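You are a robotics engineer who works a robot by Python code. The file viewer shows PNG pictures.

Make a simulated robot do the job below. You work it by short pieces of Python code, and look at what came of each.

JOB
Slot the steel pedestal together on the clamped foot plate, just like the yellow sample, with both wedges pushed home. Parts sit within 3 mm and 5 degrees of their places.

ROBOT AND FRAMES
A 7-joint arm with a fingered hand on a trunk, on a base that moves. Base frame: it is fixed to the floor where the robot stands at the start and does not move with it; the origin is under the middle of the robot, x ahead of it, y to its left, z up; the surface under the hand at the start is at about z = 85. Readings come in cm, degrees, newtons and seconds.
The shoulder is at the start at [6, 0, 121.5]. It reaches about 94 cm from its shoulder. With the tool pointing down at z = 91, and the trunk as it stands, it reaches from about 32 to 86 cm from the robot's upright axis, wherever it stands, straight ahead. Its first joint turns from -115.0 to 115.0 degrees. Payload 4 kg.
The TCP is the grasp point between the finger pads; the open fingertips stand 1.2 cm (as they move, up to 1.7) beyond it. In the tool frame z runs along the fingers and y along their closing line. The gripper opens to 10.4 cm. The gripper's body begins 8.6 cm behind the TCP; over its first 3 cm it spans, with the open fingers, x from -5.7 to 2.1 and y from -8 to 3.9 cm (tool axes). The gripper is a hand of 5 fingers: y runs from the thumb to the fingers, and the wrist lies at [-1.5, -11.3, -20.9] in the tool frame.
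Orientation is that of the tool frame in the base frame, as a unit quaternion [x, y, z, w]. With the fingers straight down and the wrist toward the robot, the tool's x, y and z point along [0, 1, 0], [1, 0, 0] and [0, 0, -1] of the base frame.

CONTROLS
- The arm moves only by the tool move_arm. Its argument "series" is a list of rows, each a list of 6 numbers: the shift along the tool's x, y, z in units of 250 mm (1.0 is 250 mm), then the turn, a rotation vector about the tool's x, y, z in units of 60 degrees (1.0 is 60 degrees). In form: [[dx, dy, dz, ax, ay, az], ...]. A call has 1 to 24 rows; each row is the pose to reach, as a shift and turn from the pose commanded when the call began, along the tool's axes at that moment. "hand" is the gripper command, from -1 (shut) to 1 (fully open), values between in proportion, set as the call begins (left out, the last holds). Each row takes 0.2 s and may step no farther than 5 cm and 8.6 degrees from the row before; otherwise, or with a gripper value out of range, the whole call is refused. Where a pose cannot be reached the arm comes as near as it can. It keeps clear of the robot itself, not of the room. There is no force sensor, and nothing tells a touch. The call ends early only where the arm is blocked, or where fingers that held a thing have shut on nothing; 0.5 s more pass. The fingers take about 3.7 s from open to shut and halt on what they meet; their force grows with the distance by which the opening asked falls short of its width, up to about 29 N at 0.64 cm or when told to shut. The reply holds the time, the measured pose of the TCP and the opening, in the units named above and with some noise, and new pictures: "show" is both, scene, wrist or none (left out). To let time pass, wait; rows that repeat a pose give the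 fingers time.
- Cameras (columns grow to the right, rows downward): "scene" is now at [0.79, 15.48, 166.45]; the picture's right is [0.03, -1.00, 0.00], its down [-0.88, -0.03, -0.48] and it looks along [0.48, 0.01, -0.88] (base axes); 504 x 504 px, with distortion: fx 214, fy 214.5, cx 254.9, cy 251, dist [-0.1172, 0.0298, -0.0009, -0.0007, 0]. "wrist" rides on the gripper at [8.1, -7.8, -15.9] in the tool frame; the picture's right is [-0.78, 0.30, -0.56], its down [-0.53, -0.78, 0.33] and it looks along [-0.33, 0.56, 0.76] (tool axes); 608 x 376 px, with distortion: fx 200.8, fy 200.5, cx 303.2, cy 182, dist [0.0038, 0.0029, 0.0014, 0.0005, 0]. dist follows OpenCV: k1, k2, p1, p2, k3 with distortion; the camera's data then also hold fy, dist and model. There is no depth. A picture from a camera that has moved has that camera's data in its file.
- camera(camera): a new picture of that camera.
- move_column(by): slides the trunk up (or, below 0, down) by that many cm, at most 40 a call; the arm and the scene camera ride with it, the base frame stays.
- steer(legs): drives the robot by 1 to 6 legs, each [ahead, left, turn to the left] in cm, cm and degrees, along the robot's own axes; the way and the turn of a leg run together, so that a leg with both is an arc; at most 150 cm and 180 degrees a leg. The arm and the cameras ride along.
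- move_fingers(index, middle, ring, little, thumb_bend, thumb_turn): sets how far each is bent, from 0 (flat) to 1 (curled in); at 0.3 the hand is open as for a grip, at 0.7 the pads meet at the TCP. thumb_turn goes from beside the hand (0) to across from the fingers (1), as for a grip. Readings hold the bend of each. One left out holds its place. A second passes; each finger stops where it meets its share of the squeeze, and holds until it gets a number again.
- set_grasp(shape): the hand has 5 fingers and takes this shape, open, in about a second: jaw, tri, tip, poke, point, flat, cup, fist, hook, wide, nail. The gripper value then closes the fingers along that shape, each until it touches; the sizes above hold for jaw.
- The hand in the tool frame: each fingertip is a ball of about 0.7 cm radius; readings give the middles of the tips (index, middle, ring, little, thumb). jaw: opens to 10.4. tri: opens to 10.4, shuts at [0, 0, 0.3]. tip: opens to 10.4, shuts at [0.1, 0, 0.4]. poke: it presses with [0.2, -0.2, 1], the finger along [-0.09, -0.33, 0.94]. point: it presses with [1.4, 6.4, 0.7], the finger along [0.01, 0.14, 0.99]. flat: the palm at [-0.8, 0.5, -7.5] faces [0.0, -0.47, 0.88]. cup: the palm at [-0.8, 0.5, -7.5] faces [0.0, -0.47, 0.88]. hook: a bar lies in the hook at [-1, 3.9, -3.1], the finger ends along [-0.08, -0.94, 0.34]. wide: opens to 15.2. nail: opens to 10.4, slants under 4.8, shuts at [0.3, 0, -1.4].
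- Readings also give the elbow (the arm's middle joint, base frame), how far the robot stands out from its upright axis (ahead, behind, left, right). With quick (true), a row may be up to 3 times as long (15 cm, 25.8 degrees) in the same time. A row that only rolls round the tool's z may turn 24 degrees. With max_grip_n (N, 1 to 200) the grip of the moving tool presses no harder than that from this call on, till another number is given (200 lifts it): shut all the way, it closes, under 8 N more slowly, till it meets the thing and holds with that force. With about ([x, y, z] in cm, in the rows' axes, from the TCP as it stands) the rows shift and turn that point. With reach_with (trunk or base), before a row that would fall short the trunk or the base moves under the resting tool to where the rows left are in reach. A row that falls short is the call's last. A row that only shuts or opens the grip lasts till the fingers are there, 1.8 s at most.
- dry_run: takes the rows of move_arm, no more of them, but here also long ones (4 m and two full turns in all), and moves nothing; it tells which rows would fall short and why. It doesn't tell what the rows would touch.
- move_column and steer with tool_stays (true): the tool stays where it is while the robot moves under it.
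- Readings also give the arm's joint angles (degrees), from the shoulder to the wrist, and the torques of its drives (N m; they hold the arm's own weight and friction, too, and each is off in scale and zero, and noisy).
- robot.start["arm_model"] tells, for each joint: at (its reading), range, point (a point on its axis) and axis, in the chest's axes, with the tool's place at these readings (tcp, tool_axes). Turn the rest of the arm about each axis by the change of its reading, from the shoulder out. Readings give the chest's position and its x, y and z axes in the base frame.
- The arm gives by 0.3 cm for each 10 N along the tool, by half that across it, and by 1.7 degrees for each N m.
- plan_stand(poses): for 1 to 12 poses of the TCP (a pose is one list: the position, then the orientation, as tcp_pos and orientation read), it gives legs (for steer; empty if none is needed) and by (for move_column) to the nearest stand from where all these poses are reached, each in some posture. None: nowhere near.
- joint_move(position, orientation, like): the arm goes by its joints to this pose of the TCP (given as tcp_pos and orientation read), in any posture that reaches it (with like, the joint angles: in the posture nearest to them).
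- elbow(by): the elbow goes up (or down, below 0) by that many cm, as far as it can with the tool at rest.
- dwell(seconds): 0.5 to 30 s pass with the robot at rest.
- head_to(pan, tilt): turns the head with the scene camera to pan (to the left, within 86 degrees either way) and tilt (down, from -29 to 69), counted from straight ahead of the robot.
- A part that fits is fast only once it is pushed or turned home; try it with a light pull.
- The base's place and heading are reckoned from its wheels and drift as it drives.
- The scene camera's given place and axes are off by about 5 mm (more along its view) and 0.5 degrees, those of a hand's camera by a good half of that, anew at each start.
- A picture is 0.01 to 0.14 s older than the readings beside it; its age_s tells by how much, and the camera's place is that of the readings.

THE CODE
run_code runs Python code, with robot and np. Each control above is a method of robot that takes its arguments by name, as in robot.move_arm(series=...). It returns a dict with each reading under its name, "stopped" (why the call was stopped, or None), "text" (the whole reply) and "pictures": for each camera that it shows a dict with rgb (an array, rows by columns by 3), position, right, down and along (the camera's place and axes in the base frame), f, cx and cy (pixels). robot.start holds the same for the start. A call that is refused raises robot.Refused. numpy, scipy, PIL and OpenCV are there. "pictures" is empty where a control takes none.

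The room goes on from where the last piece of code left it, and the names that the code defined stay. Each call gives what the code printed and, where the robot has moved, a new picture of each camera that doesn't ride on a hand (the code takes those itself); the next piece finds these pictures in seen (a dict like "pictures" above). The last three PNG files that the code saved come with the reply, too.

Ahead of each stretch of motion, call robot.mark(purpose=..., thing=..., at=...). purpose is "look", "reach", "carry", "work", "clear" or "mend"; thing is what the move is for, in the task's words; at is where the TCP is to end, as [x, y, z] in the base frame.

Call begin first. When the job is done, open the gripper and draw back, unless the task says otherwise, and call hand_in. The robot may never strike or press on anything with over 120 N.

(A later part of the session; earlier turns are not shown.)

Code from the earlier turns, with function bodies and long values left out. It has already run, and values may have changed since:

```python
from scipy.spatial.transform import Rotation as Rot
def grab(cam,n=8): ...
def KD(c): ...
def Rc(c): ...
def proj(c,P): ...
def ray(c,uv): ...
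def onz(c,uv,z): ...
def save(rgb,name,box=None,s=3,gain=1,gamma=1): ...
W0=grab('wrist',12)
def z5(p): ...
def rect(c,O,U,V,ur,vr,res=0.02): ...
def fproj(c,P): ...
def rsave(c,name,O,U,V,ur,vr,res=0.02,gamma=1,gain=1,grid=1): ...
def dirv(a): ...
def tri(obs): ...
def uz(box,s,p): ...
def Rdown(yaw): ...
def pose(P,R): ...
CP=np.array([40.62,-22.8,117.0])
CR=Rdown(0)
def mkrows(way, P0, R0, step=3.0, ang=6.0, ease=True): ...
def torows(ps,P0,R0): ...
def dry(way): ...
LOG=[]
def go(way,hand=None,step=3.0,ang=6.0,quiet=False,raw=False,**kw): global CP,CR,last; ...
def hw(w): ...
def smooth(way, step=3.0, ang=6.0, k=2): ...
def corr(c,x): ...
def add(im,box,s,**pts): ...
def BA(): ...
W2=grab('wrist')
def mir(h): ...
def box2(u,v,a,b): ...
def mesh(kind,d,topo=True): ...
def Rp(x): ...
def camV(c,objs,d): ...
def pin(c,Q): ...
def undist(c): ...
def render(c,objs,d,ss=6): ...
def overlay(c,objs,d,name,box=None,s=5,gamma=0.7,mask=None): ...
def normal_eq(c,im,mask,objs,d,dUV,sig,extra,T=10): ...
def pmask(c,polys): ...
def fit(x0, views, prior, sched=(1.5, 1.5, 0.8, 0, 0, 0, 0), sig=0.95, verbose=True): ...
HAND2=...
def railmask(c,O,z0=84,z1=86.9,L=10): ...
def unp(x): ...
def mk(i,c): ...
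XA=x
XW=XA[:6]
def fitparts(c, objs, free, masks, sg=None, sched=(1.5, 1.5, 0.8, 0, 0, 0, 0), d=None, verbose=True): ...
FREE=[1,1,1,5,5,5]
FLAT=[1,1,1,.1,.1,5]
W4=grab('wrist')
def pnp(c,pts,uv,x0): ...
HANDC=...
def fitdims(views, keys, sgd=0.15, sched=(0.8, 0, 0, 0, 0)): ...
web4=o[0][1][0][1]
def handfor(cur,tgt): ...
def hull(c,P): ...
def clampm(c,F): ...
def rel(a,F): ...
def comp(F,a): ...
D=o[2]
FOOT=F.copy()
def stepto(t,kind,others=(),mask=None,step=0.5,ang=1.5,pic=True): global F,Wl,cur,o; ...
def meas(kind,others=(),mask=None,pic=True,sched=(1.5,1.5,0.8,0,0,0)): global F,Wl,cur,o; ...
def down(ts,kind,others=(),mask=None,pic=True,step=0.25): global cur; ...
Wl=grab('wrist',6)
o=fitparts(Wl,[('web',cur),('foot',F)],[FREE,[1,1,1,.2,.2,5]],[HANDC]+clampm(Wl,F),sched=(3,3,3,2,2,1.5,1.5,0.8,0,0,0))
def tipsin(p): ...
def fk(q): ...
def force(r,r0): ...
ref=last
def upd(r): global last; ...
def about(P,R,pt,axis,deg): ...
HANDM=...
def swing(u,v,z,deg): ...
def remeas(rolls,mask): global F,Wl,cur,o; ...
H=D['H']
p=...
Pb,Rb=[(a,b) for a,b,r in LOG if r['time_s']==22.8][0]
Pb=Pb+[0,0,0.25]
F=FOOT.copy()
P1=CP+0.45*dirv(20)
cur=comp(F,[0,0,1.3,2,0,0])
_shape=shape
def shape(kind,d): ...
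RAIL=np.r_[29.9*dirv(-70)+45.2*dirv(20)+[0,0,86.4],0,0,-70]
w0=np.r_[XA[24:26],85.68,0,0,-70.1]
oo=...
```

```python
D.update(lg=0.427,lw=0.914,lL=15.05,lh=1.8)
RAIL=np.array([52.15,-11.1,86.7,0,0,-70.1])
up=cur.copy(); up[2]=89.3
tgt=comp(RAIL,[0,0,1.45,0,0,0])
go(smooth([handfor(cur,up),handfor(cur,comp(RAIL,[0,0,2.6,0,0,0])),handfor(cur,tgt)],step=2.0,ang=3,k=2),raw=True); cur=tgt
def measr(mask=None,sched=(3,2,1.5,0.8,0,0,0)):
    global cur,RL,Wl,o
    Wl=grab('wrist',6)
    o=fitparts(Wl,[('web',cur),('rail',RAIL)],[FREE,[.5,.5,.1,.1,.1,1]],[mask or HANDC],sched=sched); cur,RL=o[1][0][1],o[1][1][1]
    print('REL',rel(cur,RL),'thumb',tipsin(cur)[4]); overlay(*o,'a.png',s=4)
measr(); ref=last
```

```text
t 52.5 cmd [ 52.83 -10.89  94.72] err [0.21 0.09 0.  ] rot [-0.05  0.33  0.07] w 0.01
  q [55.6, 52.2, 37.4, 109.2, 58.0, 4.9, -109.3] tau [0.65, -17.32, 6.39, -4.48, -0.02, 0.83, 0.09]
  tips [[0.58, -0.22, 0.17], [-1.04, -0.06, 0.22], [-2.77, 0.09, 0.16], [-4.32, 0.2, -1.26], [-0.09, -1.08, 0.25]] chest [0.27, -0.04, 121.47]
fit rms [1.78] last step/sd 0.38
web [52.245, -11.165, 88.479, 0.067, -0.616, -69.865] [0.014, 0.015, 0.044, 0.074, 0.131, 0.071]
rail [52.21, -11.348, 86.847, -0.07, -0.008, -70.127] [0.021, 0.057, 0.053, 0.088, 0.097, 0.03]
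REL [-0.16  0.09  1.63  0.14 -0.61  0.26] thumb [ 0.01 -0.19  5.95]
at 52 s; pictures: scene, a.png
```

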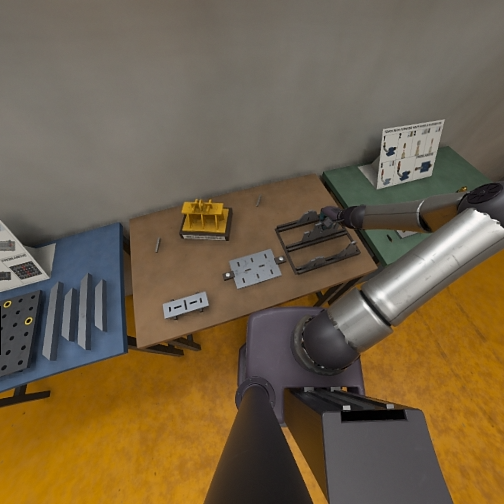

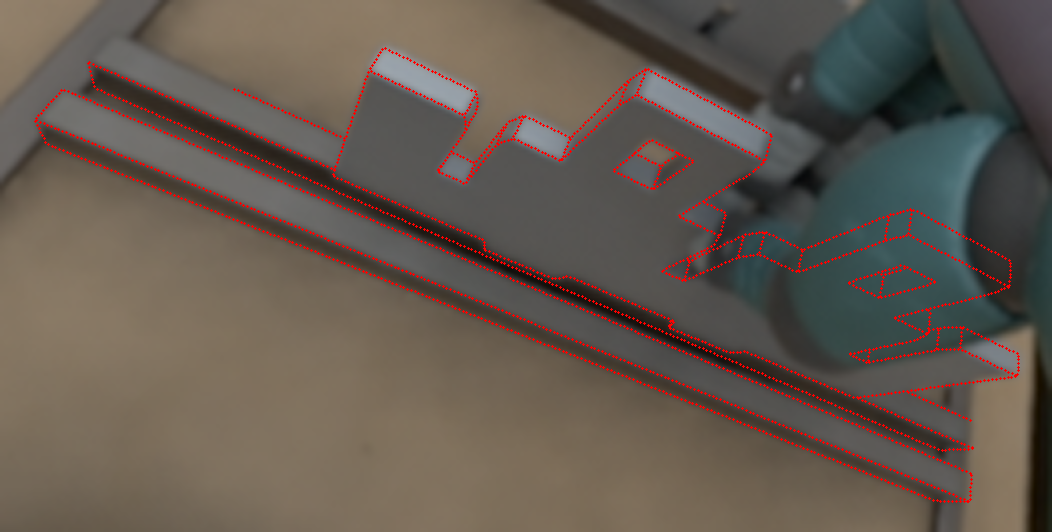

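```python
ts=[[-0.16,0,1.0,0,-0.3,0],[-0.16,0,0.4,0,-0.3,0]]
go([handfor(cur,comp(RL,t)) for t in ts],step=0.3); cur=comp(RL,ts[-1]); measr(); f=force(last,ref); print(f)
if f[2]<4:
    ts=[[-0.16,0,0.15,0,-0.2,0],[-0.16,0,-0.35,0,-0.2,0]]
    go([handfor(cur,comp(RL,t)) for t in ts],step=0.3); cur=comp(RL,ts[-1]); measr(); f=force(last,ref); print(f)
    if f[2]<4:
        ts=[[-0.16,0,-1.2,0,0,0]]
        go([handfor(cur,comp(RL,t)) for t in ts],step=0.3); cur=comp(RL,ts[-1]); measr(); f=force(last,ref); print(f)
```

```text
t 53.9 cmd [ 52.77 -10.95  93.48] err [ 0.17 -0.06  0.01] rot [0.12 0.09 0.02] w 0.01
  q [57.5, 55.4, 39.3, 108.8, 57.2, 3.0, -110.6] tau [0.74, -17.56, 7.29, -3.64, -0.09, 0.84, 0.17]
  tips [[0.58, -0.22, 0.17], [-1.04, -0.06, 0.22], [-2.88, 0.22, 0.05], [-4.2, 0.24, -1.33], [-0.09, -1.08, 0.25]] chest [0.26, -0.04, 121.47]
fit rms [1.79] last step/sd 0.50
web [52.141, -11.402, 87.313, 0.205, -0.13, -69.973] [0.013, 0.014, 0.043, 0.082, 0.127, 0.071]
rail [52.169, -11.403, 86.818, -0.067, 0.011, -70.168] [0.05, 0.136, 0.05, 0.088, 0.097, 0.031]
REL [-0.01 -0.03  0.5   0.27 -0.14  0.2 ] thumb [-0.07 -0.17  5.88]
[ 1.51 -0.22 -1.31]
t 55.4 cmd [ 52.77 -10.78  92.63] err [ 0.04 -0.02  0.13] rot [-0.03  0.22  0.13] w 0.01
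  q [57.5, 56.7, 39.7, 108.7, 56.7, 1.6, -110.9] tau [0.18, -17.73, 6.96, -3.26, -0.02, 0.93, 0.12]
  tips [[0.58, -0.22, 0.17], [-1.02, -0.11, 0.25], [-2.88, 0.22, 0.05], [-4.2, 0.24, -1.33], [-0.09, -1.08, 0.25]] chest [0.26, -0.04, 121.47]
fit rms [2.03] last step/sd 0.23
web [51.932, -11.035, 86.474, 0.139, -0.259, -69.997] [0.017, 0.017, 0.051, 0.146, 0.157, 0.075]
rail [52.084, -11.185, 86.785, -0.101, 0.013, -70.06] [0.031, 0.082, 0.049, 0.088, 0.097, 0.032]
REL [-0.19 -0.09 -0.31  0.24 -0.27  0.06] thumb [ 0.12 -0.15  6.  ]
[ 1.68 -0.77 -0.85]
t 56.9 cmd [ 52.9  -10.8   91.74] err [-0.02  0.03  0.32] rot [-0.14  0.    0.04] w 0.01
  q [57.8, 58.6, 40.2, 108.0, 56.0, 0.5, -111.2] tau [-0.43, -16.08, 5.93, -1.91, 0.02, 0.76, 0.21]
  tips [[0.58, -0.22, 0.23], [-1.02, -0.11, 0.25], [-2.66, 0.07, 0.17], [-4.2, 0.24, -1.33], [-0.09, -1.08, 0.25]] chest [0.23, -0.04, 121.48]
fit rms [1.91] last step/sd 0.14
web [52.129, -11.043, 85.683, 0.288, 0.259, -70.402] [0.019, 0.019, 0.053, 0.166, 0.173, 0.086]
rail [52.132, -11.173, 86.779, -0.115, 0.01, -70.21] [0.08, 0.221, 0.045, 0.086, 0.096, 0.032]
REL [-0.12  0.04 -1.1   0.4   0.25 -0.19] thumb [-0.02 -0.25  6.09]
[ 2.05 -1.82  3.75]
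at 57 s; pictures: scene, a.png
```

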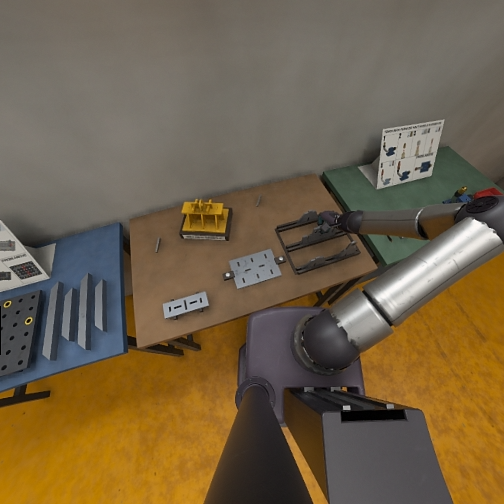

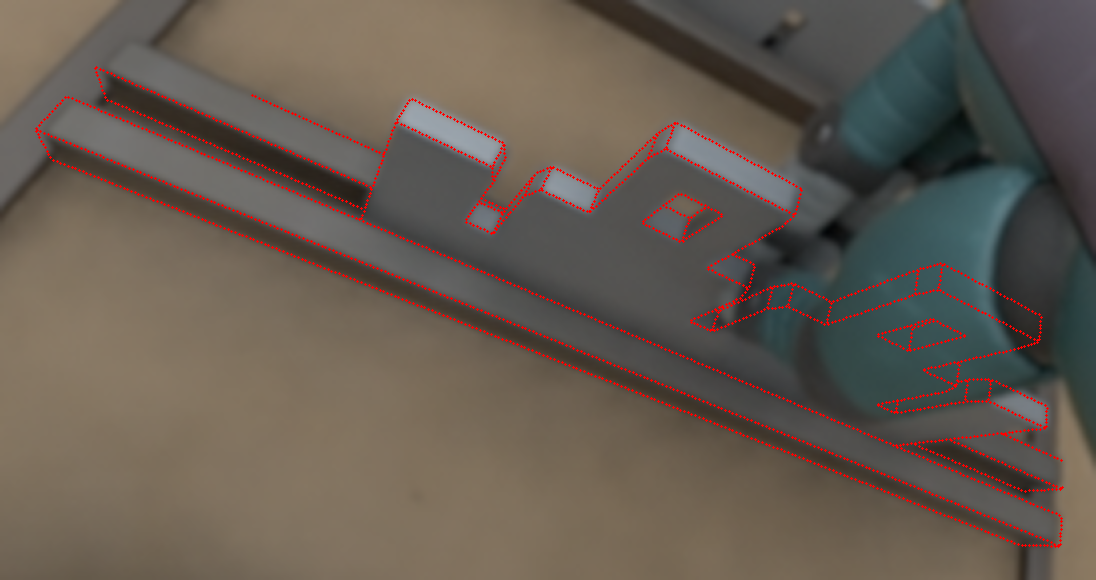

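```python
def remr(rolls,mask):
    global cur,RL,Wl,o
    Wl=grab('wrist',6); best=None
    for ro in rolls:
        cc=corr(Wl,XW); x0=np.r_[comp(RAIL,[0,-0.15*np.sign(ro)+np.radians(ro),-1.0,ro,0,0]),RAIL]; s=np.r_[.5,.3,.5,5,3,2,.5,.5,.1,.1,.1,1]
        f=lambda x:(cc,[('web',x[:6]),('rail',x[6:])],D)
        x,sd=fit(x0,[(Wl,[mask],f)],lambda x:(x-x0)/s,sched=(2,2,1.5,0.8,0,0),sig=0.9,verbose=False)
        if best is None or sd[4]<best[1][4]: best=(x,sd)
    x=best[0]; o=f(x); cur,RL=x[:6],x[6:]; print('REL',rel(cur,RL),best[1][:6],RL,'thumb',tipsin(cur)[4],'F',Rp(FOOT).T@force(last,ref)); overlay(*o,'a.png',s=4)
go([(CP+[0,0,-0.1],CR)],hand=hw(3.8))
remr([0,4,7,10,13],HANDM)
```

```text
t 57.6 cmd [ 52.9  -10.8   91.64] err [-0.03  0.    0.26] rot [-0.07  0.09  0.05] w 0.5
  q [57.5, 58.8, 40.1, 107.8, 56.0, 0.4, -111.0] tau [0.05, -14.41, 4.98, -1.55, -0.15, 0.34, 0.07]
  tips [[0.47, -0.03, 0.29], [-1.12, 0.27, 0.23], [-2.87, 0.62, 0.2], [-4.17, 0.71, -1.38], [-0.19, -1.24, 0.22]] chest [0.12, -0.05, 121.43]
REL [-0.25  0.06 -1.1   6.07  0.2   0.07] [0.02 0.02 0.05 0.12 0.2  0.09] [ 52.06 -11.22  86.8   -0.11   0.   -70.09] thumb [0.2  0.23 5.95] F [1.8  1.32 7.93]
at 58 s; pictures: scene, a.png
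```

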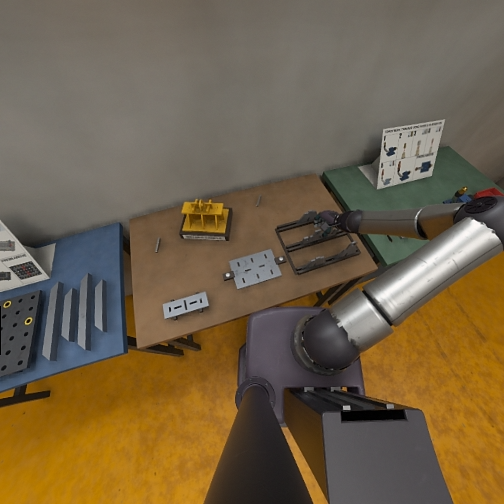

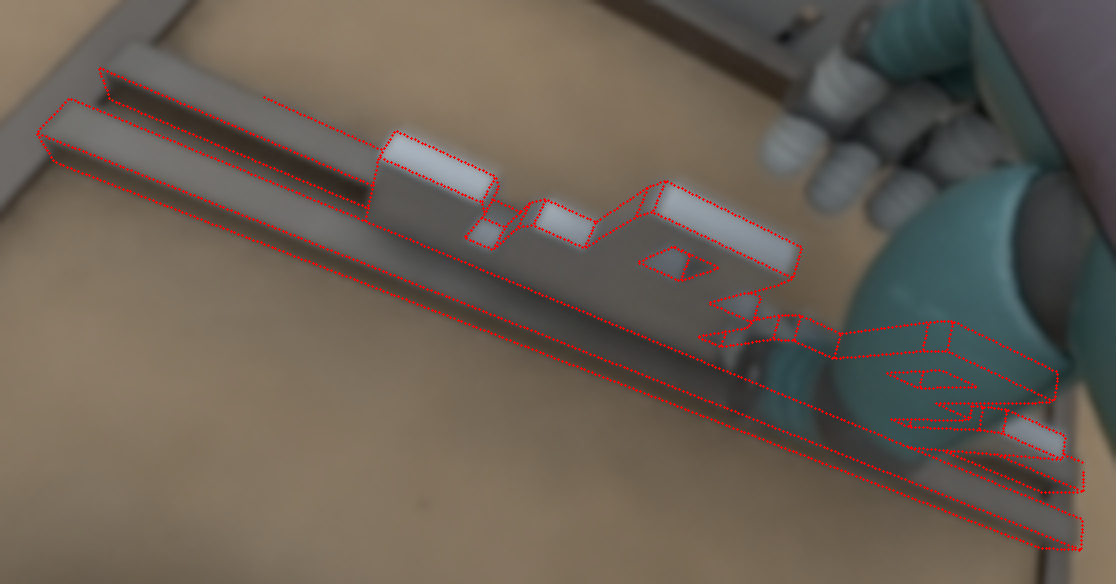

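```python
upd(robot.dwell(seconds=0.5)); remr([0,4,7,10,13],HANDM)
```

```text
t 58.5 err [0.6  0.14 0.24] rot [-0.18 -0.26  0.19] w 4.79 None tips [[0.53, 2.59, 0.38], [-1.12, 2.61, 0.44], [-2.71, 2.64, -0.04], [-4.32, 2.83, -1.22], [-0.11, -2.59, 0.1]] [0.56, 0.56, 0.56, 0.56, 0.46, 1.0]
REL [-0.25  0.03 -0.99  5.23  0.54  0.19] [0.04 0.04 0.08 0.18 0.28 0.19] [ 52.23 -11.2   86.79   0.06   0.03 -70.03] thumb [ 0.07 -0.69  5.98] F [ 6.69 20.97  1.51]
at 59 s; pictures: scene, a.png
```

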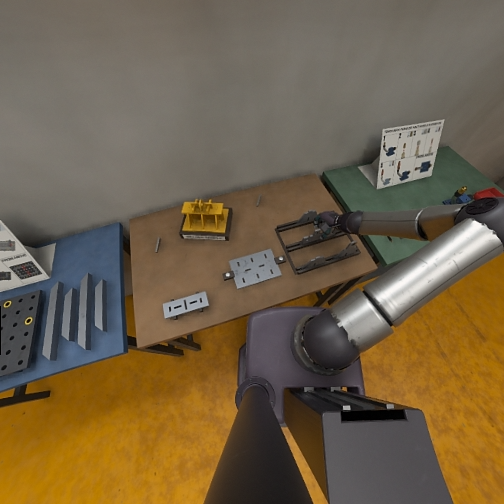

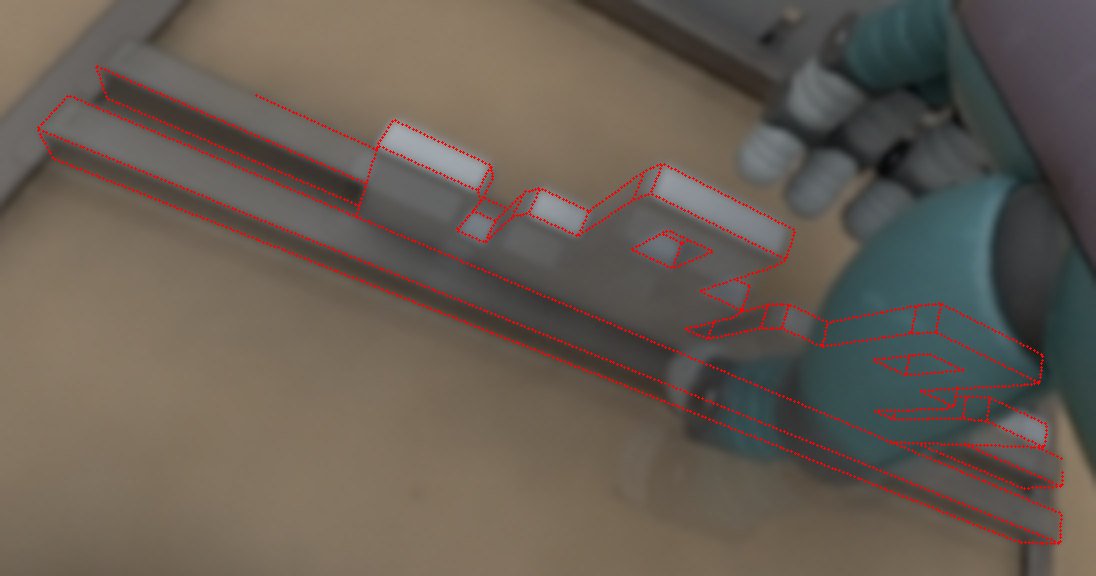

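```python
remr([0,4,7],HANDM)
Pg,Rg=[(a,b) for a,b,r in LOG if r['time_s']==15.2][0]; wg=np.array([37.698,16.639,86.666,-0.155,0.506,-70.196])
u0=rel(cur,RAIL)[0]; wt=comp(RAIL,[u0-2.0,0,-1.05-0.35,0,0,0])
dR=Rp(wt)@Rp(wg).T; Pn,Rn=wt[:3]+dR@(Pg-wg[:3]),dR@Rg
T=np.array([[0.57, 0.54, 0.47], [-1.26, 0.27, 0.4], [-2.78, -0.04, -0.02], [-4.18, 0.0, -1.23], [0.1, -0.9, 0.21]])
wu=comp(RAIL,[u0,0,-1.05,0,0,0]); print((Pn+T@Rn.T-wu[:3])@Rp(wu), Pn-CP)
robot.mark(purpose='mend',thing='web plate, gripped anew beside its notch',at=list(map(float,Pn)))
go(smooth([(Pn,Rn)],step=0.6,ang=4,k=1),raw=True)
remr([0,4,7],HANDM); wu=comp(RL,[rel(cur,RL)[0],0,-1.08,0,0,0])
Rm=Rot.from_quat(last['orientation']).as_matrix(); print((last['tcp_pos']+T@Rm.T-wu[:3])@Rp(wu))
```

```text
REL [-0.18  0.04 -1.1   5.3   0.19  0.07] [0.02 0.02 0.03 0.1  0.14 0.09] [ 52.05 -11.21  86.84  -0.12   0.02 -70.1 ] thumb [ 0.1  -0.54  6.03] F [ 6.69 20.97  1.51]
[[-2.97  0.62  5.25]
 [-1.13  0.79  5.34]
 [ 0.42  0.79  5.77]
 [ 1.77  0.99  7.02]
 [-2.17 -0.69  5.33]] [-1.41  2.03 -0.33]
t 61.0 cmd [51.49 -8.77 91.31] err [0.09 0.1  0.09] rot [-0.14  0.17  0.01] w 3.89
  q [66.0, 65.7, 47.7, 111.0, 42.1, 1.5, -122.7] tau [0.55, -15.21, 6.72, -0.75, -0.23, 0.54, 0.09]
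  tips [[0.53, 2.59, 0.38], [-1.12, 2.61, 0.44], [-2.71, 2.64, -0.04], [-4.32, 2.83, -1.22], [0.02, -2.8, 0.37]] chest [0.18, -0.09, 121.51]
REL [-0.33  0.1  -1.22  5.15  0.27  0.24] [0.03 0.01 0.02 0.18 0.14 0.11] [ 51.96 -11.24  86.75  -0.01   0.01 -70.19] thumb [-1.6  -1.76  5.3 ] F [2.4  2.96 3.65]
[[-2.9   0.96  5.31]
 [-1.06  1.13  5.41]
 [ 0.49  1.13  5.84]
 [ 1.83  1.34  7.09]
 [-2.1  -0.35  5.4 ]]
at 61 s; pictures: scene, a.png
```

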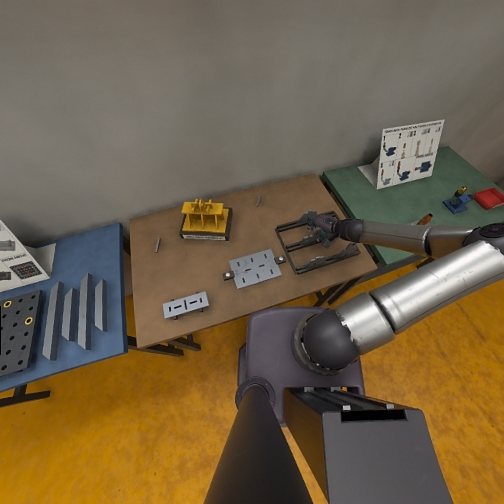

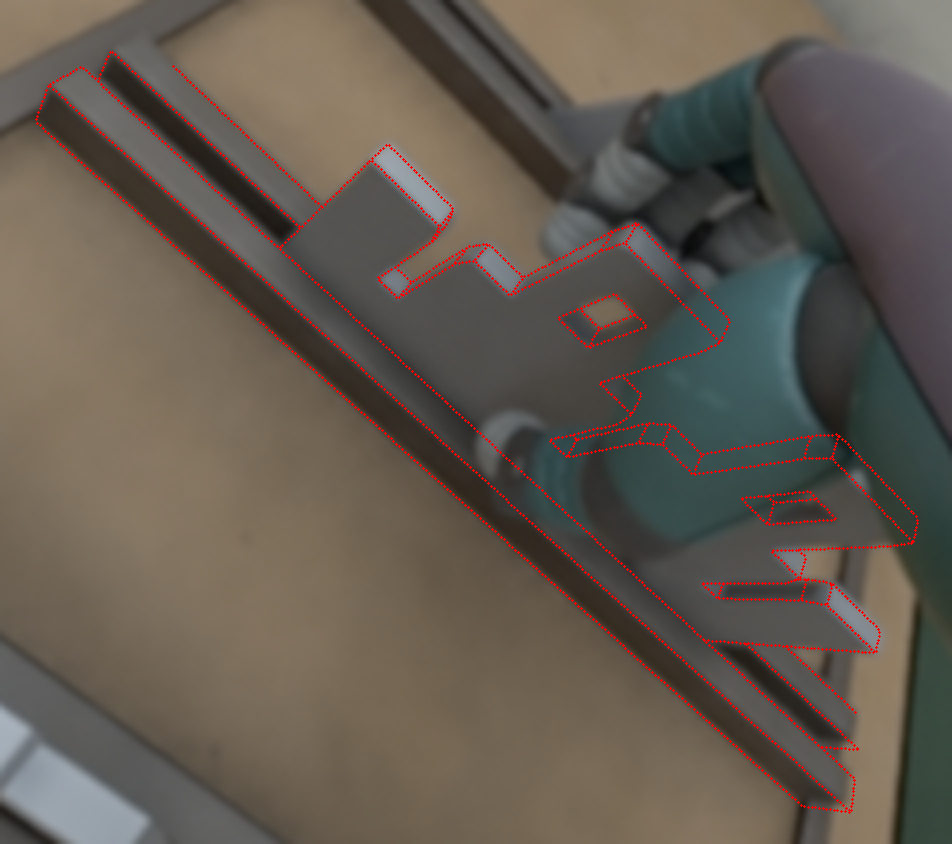

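```python
P1=CP-0.28*dirv(20)+0.08*dirv(-70)
go([(P1,CR)]*9,raw=True,hand=-1)
cur=wu.copy(); measr(); print(tipsin(cur),Rp(FOOT).T@force(last,ref))
robot.mark(purpose='carry',thing='web plate into the foot plate slots',at=[37.1,18.7,91.4])
go([(CP+[0,0,0.9],CR)],step=0.3); cur=cur+[0,0,0.8,0,0,0]; measr(); print(tipsin(cur),Rp(FOOT).T@force(last,ref))
```

```text
t 64.1 cmd [51.26 -8.94 91.31] err [0.07 0.07 0.18] rot [-0.09  0.26  0.12] w 0.0
  q [66.4, 65.6, 47.6, 111.2, 41.9, 1.8, -122.8] tau [0.41, -16.46, 7.12, -1.71, -0.07, 0.95, 0.2]
  tips [[0.74, 0.66, 0.44], [-1.04, 0.15, 0.36], [-2.78, -0.08, 0.01], [-4.29, 0.22, -1.19], [0.28, -0.98, 0.2]] chest [0.2, -0.1, 121.51]
fit rms [2.8] last step/sd 0.21
web [51.853, -10.82, 85.643, 2.494, 0.213, -69.864] [0.035, 0.016, 0.025, 0.231, 0.175, 0.147]
rail [52.072, -11.267, 86.774, 0.007, 0.014, -70.039] [0.023, 0.033, 0.052, 0.09, 0.096, 0.054]
REL [-0.5  -0.05 -1.13  2.49  0.2   0.18] thumb [-2.07 -0.56  5.53]
[[-2.9   0.94  5.43]
 [-1.06  0.86  5.51]
 [ 0.69  1.01  5.89]
 [ 2.08  1.55  7.15]
 [-2.07 -0.56  5.53]] [2.35 2.71 0.07]
t 65.2 cmd [51.26 -8.94 92.21] err [-0.03 -0.07 -0.01] rot [0.16 0.25 0.14] w 0.0
  q [66.2, 63.7, 47.5, 111.6, 42.4, 2.9, -121.7] tau [0.07, -17.41, 7.97, -2.04, -0.06, 0.99, 0.1]
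  tips [[0.74, 0.66, 0.44], [-1.04, 0.15, 0.36], [-2.78, -0.08, 0.01], [-4.29, 0.22, -1.19], [0.28, -0.98, 0.2]] chest [0.22, -0.09, 121.51]
fit rms [2.77] last step/sd 0.42
web [51.738, -10.216, 86.233, 2.412, 7.248, -69.896] [0.027, 0.019, 0.036, 0.157, 0.162, 0.141]
rail [52.149, -11.31, 86.736, 0.015, 0.013, -70.257] [0.023, 0.035, 0.054, 0.09, 0.096, 0.052]
REL [-1.17 -0.02 -0.5   2.4   7.24  0.36] thumb [-2.05 -0.82  5.45]
[[-2.87  0.68  5.25]
 [-1.04  0.61  5.55]
 [ 0.64  0.77  6.13]
 [ 1.87  1.31  7.55]
 [-2.05 -0.82  5.45]] [ 2.01  1.46 -0.94]
at 65 s; pictures: scene, a.png
```

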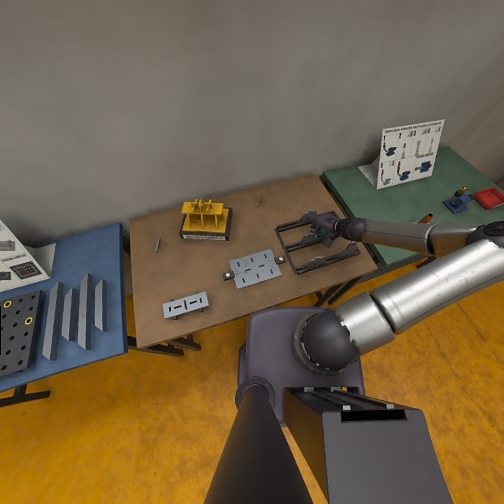

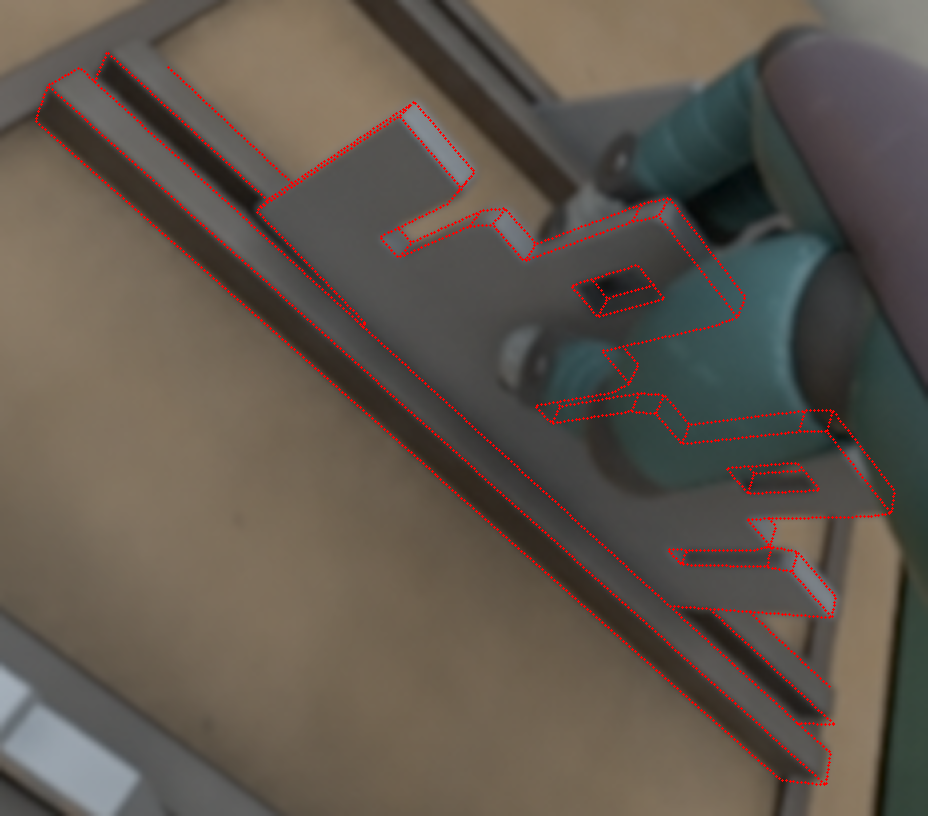

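```python
robot.mark(purpose='mend',thing='web plate, gripped anew below its notch',at=[52.3,-10.9,88.9])
go([(CP+[0,0,-0.9],CR)],step=0.3)
go([(CP,CR)],hand=hw(3.6))
remr([-5,-2,0,2,5],HANDM); u0=rel(cur,RL)[0]; wu=comp(RL,[u0,0,-1.1,0,0,0]); ref0=last
def Rh(yaw,tilt,wyaw=-70.1):   # hand turned by yaw from square, then tilted about the plate's length
    return Rot.from_rotvec(np.radians(tilt)*dirv(wyaw)).as_matrix()@Rdown(wyaw+90+yaw)
T=np.array([[0.68, 0.63, 0.44], [-1.1, 0.2, 0.38], [-2.78, -0.05, 0.0], [-4.25, 0.15, -1.2], [0.2, -0.97, 0.21]])
Rn=Rh(13.5,5)
Pn=Rp(wu)@np.array([0.25,-0.75,2.75])+wu[:3]-Rn@T[4]
print(Pn,(Pn+np.r_[T,[[-0.8,.5,-7.5]]]@Rn.T-wu[:3])@Rp(wu))
go(smooth([(Pn+[0,0,2.0],Rn),(Pn+[0,0,0.8],Rn)],step=0.6,ang=4,k=1),raw=True); print(force(last,ref0))
remr([-5,-2,0,2,5],HANDM); save(Wl['rgb'],'b.png',(190,130,420,310),6,gamma=0.6)
```

```text
t 66.4 cmd [51.26 -8.94 91.31] err [-0.03  0.05  0.23] rot [-0.16  0.16  0.27] w 0.01
  q [66.3, 65.3, 47.7, 111.2, 41.5, 1.9, -122.2] tau [1.1, -15.61, 6.48, -2.49, -0.09, 0.34, 0.07]
  tips [[0.68, 0.58, 0.44], [-0.97, 0.28, 0.34], [-2.71, -0.13, -0.02], [-4.29, 0.22, -1.19], [0.28, -0.98, 0.2]] chest [0.18, -0.07, 121.52]
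t 67.7 cmd [51.26 -8.94 91.31] err [ 0.12 -0.05  0.11] rot [-0.09  0.26  0.12] w 3.65
  q [66.3, 65.4, 47.6, 111.1, 41.5, 1.8, -122.1] tau [0.31, -15.46, 6.52, -0.69, -0.09, 0.63, 0.12]
  tips [[0.63, 2.56, 0.38], [-1.05, 2.47, 0.41], [-2.81, 2.52, 0.0], [-4.36, 2.82, -1.29], [0.03, -2.56, 0.27]] chest [0.17, -0.09, 121.51]
REL [-0.53  0.03 -1.13  3.77  0.21  0.07] [0.03 0.02 0.03 0.23 0.18 0.15] [ 52.07 -11.23  86.81  -0.02   0.02 -70.16] thumb [-1.25 -2.    5.28] F [2.71 2.91 3.61]
[ 52.17 -10.86  88.75] [[-0.59  0.71  2.65]
 [ 1.24  0.7   2.71]
 [ 2.93  0.82  3.1 ]
 [ 4.31  1.25  4.34]
 [ 0.25 -0.75  2.75]
 [ 0.88  0.23 10.58]]
t 69.7 cmd [ 52.17 -10.86  89.55] err [ 0.09 -0.04  0.08] rot [-0.16  0.08  0.33] w 3.67
  q [60.1, 63.6, 39.8, 106.0, 47.5, 7.2, -124.5] tau [0.28, -15.96, 5.86, -1.85, -0.06, 0.66, 0.11]
  tips [[0.63, 2.56, 0.38], [-1.05, 2.47, 0.41], [-2.81, 2.52, 0.0], [-4.36, 2.82, -1.29], [0.03, -2.56, 0.27]] chest [0.19, -0.09, 121.51]
[-1.04  0.52 -0.35]
REL [-0.56  0.03 -1.2   3.56  0.28  0.07] [0.03 0.02 0.04 0.34 0.15 0.13] [ 52.07 -11.34  86.8   -0.07   0.   -70.14] thumb [ 0.78 -1.94  3.68] F [2.   2.03 3.5 ]
at 70 s; pictures: scene, a.png, b.png
```

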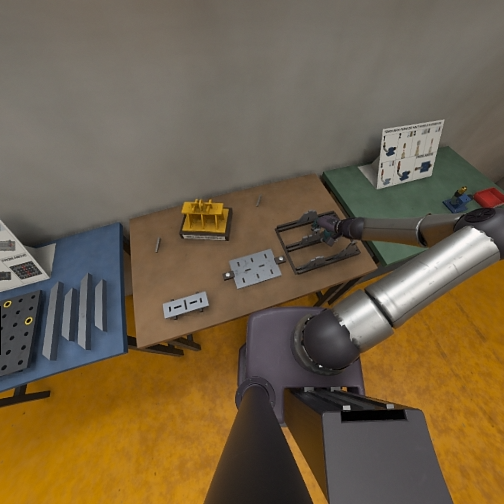

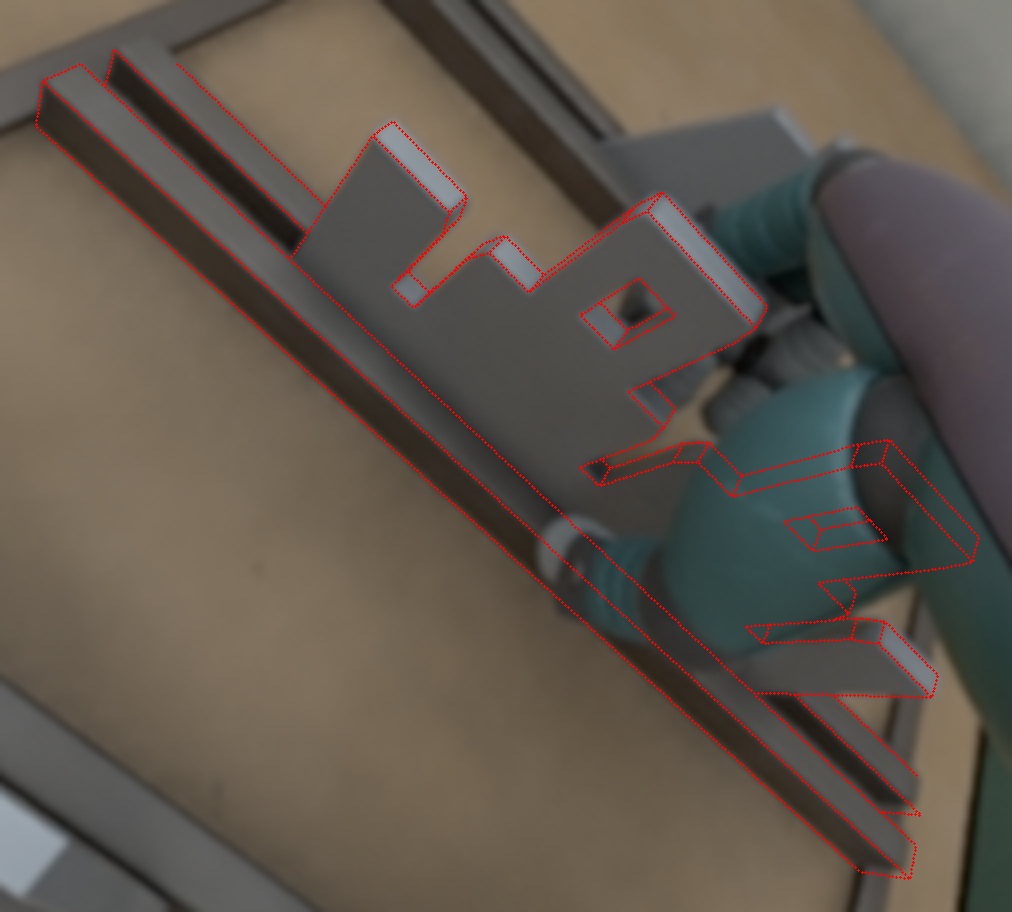

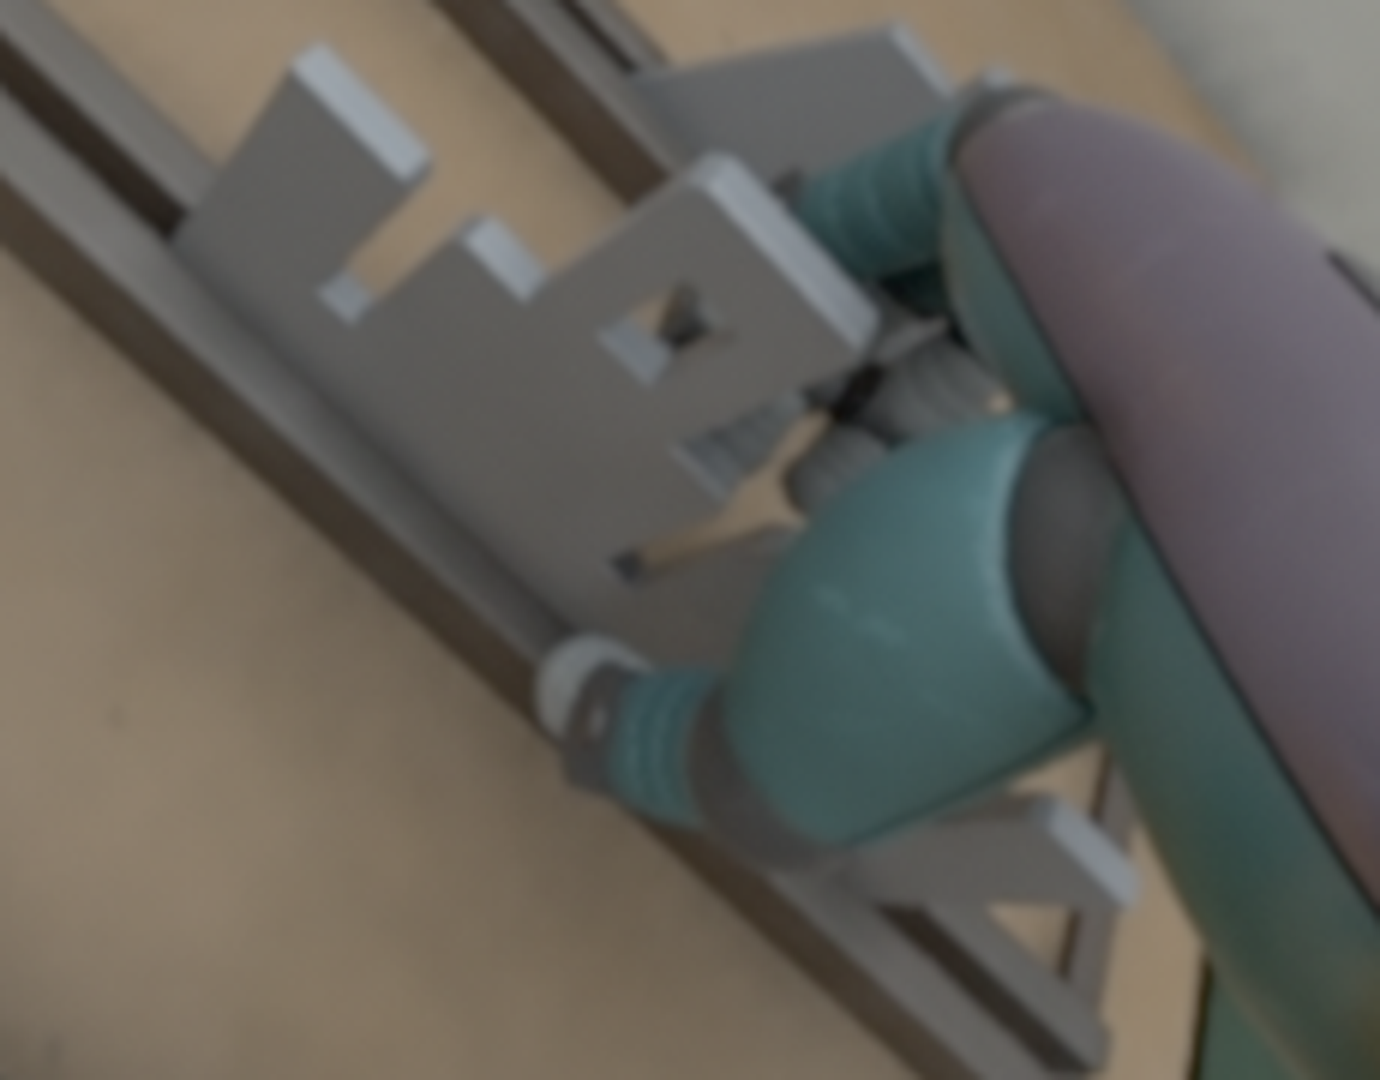

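```python
ref0=last
go([(Pn+[0,0,-0.1]-0.15*dirv(20),Rn)],step=0.3); print(force(last,ref0))
remr([2,5],HANDM); wu=comp(RL,[rel(cur,RL)[0],0,-1.13,0,0,0])
Rm=Rot.from_quat(last['orientation']).as_matrix(); print((last['tcp_pos']+T@Rm.T-wu[:3])@Rp(wu))
```

```text
t 71.6 cmd [ 52.02 -10.91  88.65] err [ 0.07  0.01 -0.07] rot [-0.06  0.03  0.24] w 3.67
  q [60.6, 65.6, 40.2, 105.5, 46.8, 6.2, -125.3] tau [0.69, -16.29, 6.3, -1.14, -0.13, 0.6, 0.05]
  tips [[0.63, 2.56, 0.38], [-1.05, 2.47, 0.41], [-2.81, 2.52, 0.0], [-4.36, 2.82, -1.29], [0.03, -2.56, 0.27]] chest [0.19, -0.09, 121.51]
[ 1.54  0.43 -1.27]
REL [-0.54  0.05 -1.13  3.92  0.09  0.17] [0.02 0.02 0.04 0.23 0.17 0.16] [ 52.05 -11.37  86.85  -0.07   0.02 -70.23] thumb [ 0.69 -2.15  2.53] F [2.17 3.74 2.03]
[[-0.7   0.68  2.46]
 [ 1.13  0.68  2.52]
 [ 2.82  0.81  2.92]
 [ 4.2   1.25  4.16]
 [ 0.15 -0.78  2.57]]
at 72 s; pictures: scene, a.png
```

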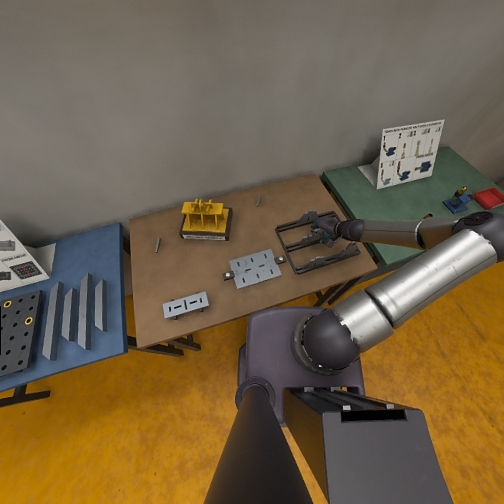

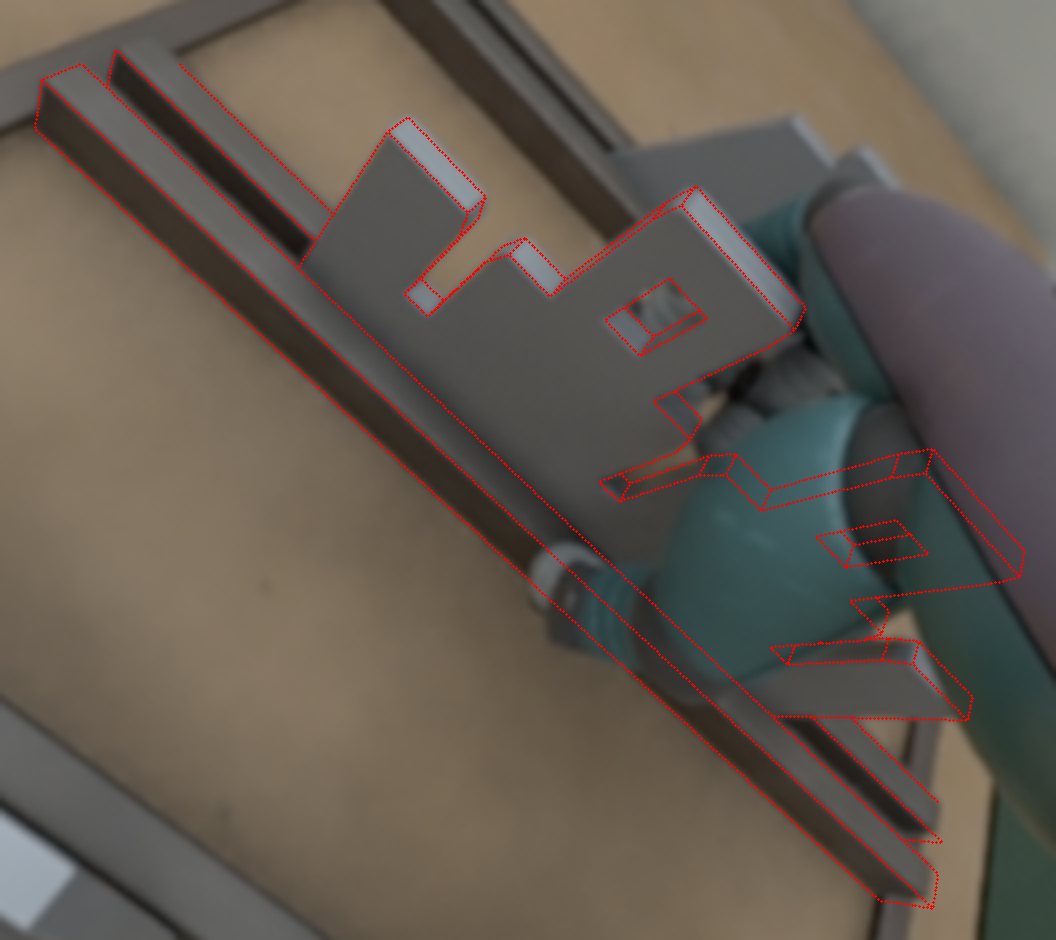

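```python
go([(CP,CR)],hand=-1)
cur=wu.copy(); cur[3]=2; measr(); print(tipsin(cur),Rp(FOOT).T@force(last,ref0))
robot.mark(purpose='carry',thing='web plate into the foot plate slots',at=[37.8,16.5,88.7])
go([(CP+[0,0,0.9],CR)],step=0.3); cur=cur+[0,0,0.8,0,0,0]; measr(); print(tipsin(cur),Rp(FOOT).T@force(last,ref0))
```

```text
t 74.7 cmd [ 52.02 -10.91  88.65] err [ 0.03  0.05 -0.12] rot [-0.    0.13  0.24] w 0.04
  q [60.7, 65.7, 40.3, 105.5, 46.8, 6.3, -125.3] tau [-0.76, -18.01, 7.12, -2.11, 0.0, 1.09, 0.18]
  tips [[0.52, 0.7, 0.35], [-1.44, 0.38, 0.31], [-2.68, 0.22, -0.03], [-4.14, 0.35, -1.27], [0.25, -0.85, 0.22]] chest [0.21, -0.1, 121.51]
fit rms [2.65] last step/sd 0.54
web [51.884, -10.619, 85.64, -0.24, 0.403, -69.995] [0.034, 0.016, 0.041, 0.398, 0.175, 0.118]
rail [52.058, -11.351, 86.826, -0.064, 0.019, -70.226] [0.019, 0.036, 0.046, 0.087, 0.095, 0.055]
REL [-0.75  0.09 -1.19 -0.18  0.38  0.23] thumb [ 0.22 -0.8   2.59]
[[-0.41  0.65  2.59]
 [ 1.57  0.79  2.65]
 [ 2.81  0.9   3.01]
 [ 4.2   1.26  4.3 ]
 [ 0.22 -0.8   2.59]] [ 0.48 -1.21 -3.46]
t 75.9 cmd [ 52.02 -10.91  89.55] err [0.04 0.07 0.07] rot [-0.05  0.04 -0.02] w 0.0
  q [60.4, 63.6, 40.0, 106.3, 47.1, 6.9, -123.9] tau [-0.68, -18.67, 7.74, -1.94, 0.23, 1.22, 0.25]
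  tips [[0.52, 0.7, 0.35], [-1.27, 0.38, 0.25], [-2.79, 0.1, -0.09], [-4.14, 0.35, -1.27], [0.08, -0.78, 0.17]] chest [0.23, -0.09, 121.51]
fit rms [2.41] last step/sd 0.39
web [51.78, -10.787, 86.739, -0.555, -1.733, -70.392] [0.023, 0.013, 0.029, 0.263, 0.152, 0.103]
rail [51.958, -11.323, 86.864, -0.072, 0.022, -70.167] [0.019, 0.036, 0.047, 0.087, 0.095, 0.052]
REL [-0.56  0.01 -0.13 -0.48 -1.75 -0.23] thumb [ 0.33 -0.54  2.63]
[[-0.45  0.81  2.6 ]
 [ 1.37  0.91  2.66]
 [ 2.92  0.97  2.96]
 [ 4.21  1.42  4.15]
 [ 0.33 -0.54  2.63]] [ 0.77 -0.55 -5.84]
at 76 s; pictures: scene, a.png
```

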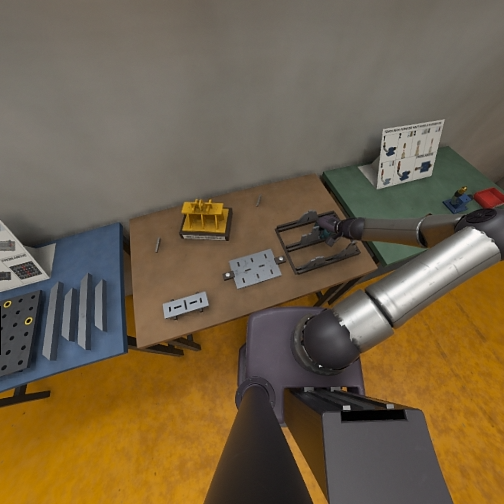

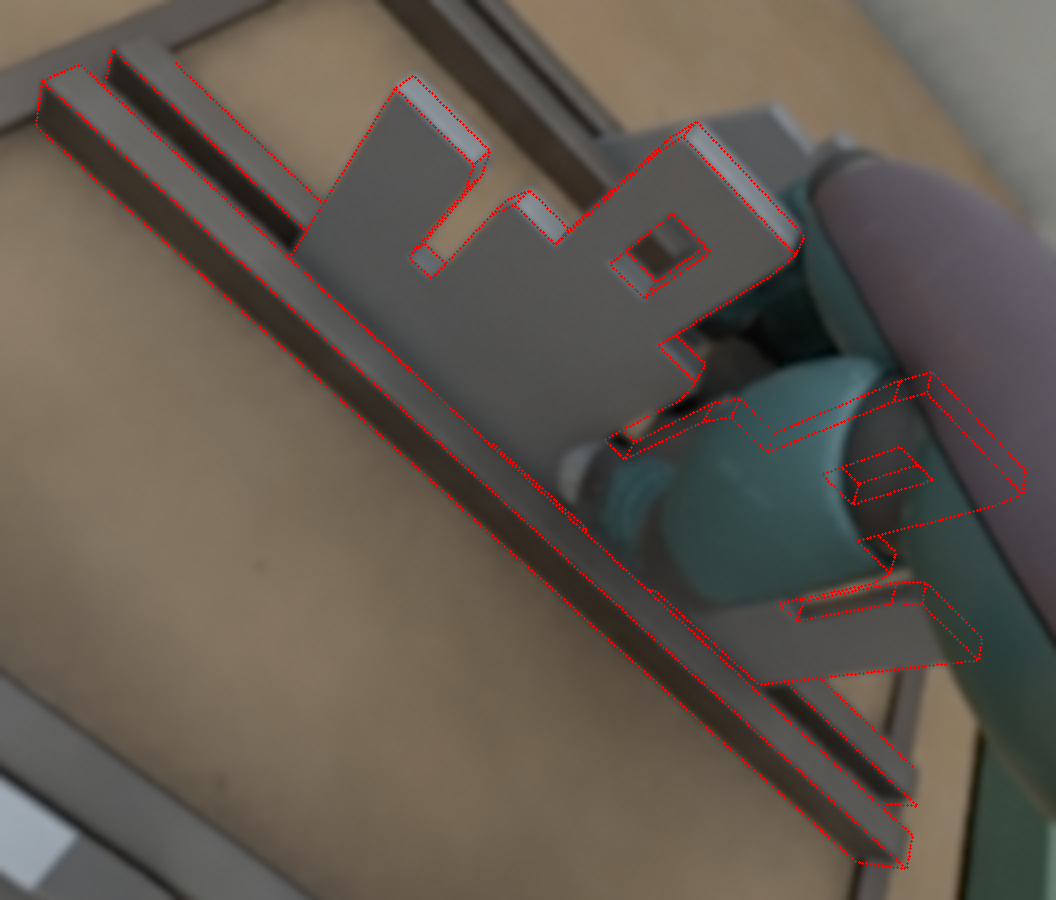

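```python
FOOT=np.array([37.76,16.57,85.7,0,0,-70.1]); F=FOOT.copy()
up=cur.copy(); up[2]=88.3; up2=cur.copy(); up2[2]=89.3
tgt=comp(F,[0,0,1.6,0,0,0])
ps=mkrows([handfor(cur,up)],CP,CR,0.6)
way=[handfor(cur,up2),handfor(cur,comp(F,[0,0,3.6,0,0,0])),handfor(cur,tgt)]
_c=(CP,CR); CP,CR=ps[-1]; ps+=smooth(way,step=2.0,ang=3,k=2); CP,CR=_c
go(ps,raw=True); cur=tgt; ref=last
meas('web',sched=(3,2,1.5,0.8,0,0,0)); print(tipsin(cur))
```

```text
t 81.7 cmd [38.01 16.36 90.11] err [-0.01  0.07  0.  ] rot [ 0.08 -0.29 -0.3 ] w 0.03
  q [49.3, 95.7, 63.1, 137.0, 23.1, -58.6, -104.1] tau [0.73, -13.1, 8.33, 4.13, -1.58, 0.73, 0.13]
  tips [[0.52, 0.7, 0.35], [-1.27, 0.38, 0.25], [-2.77, 0.14, -0.03], [-4.14, 0.35, -1.27], [0.01, -0.8, 0.2]] chest [0.15, 0.09, 121.44]
fit rms [2.2] last step/sd 0.08
web [37.911, 16.586, 87.201, 1.0, 1.021, -69.304] [0.011, 0.011, 0.02, 0.102, 0.087, 0.08]
foot [37.693, 16.565, 85.724, -0.062, 0.065, -70.079] [0.003, 0.003, 0.011, 0.12, 0.084, 0.027]
REL web [0.053, 0.211, 1.477, 1.061, 0.955, 0.776]
[[-0.54  0.67  2.62]
 [ 1.28  0.75  2.7 ]
 [ 2.8   0.82  2.98]
 [ 4.1   1.22  4.24]
 [ 0.29 -0.68  2.64]]
at 82 s; pictures: scene, a.png
```

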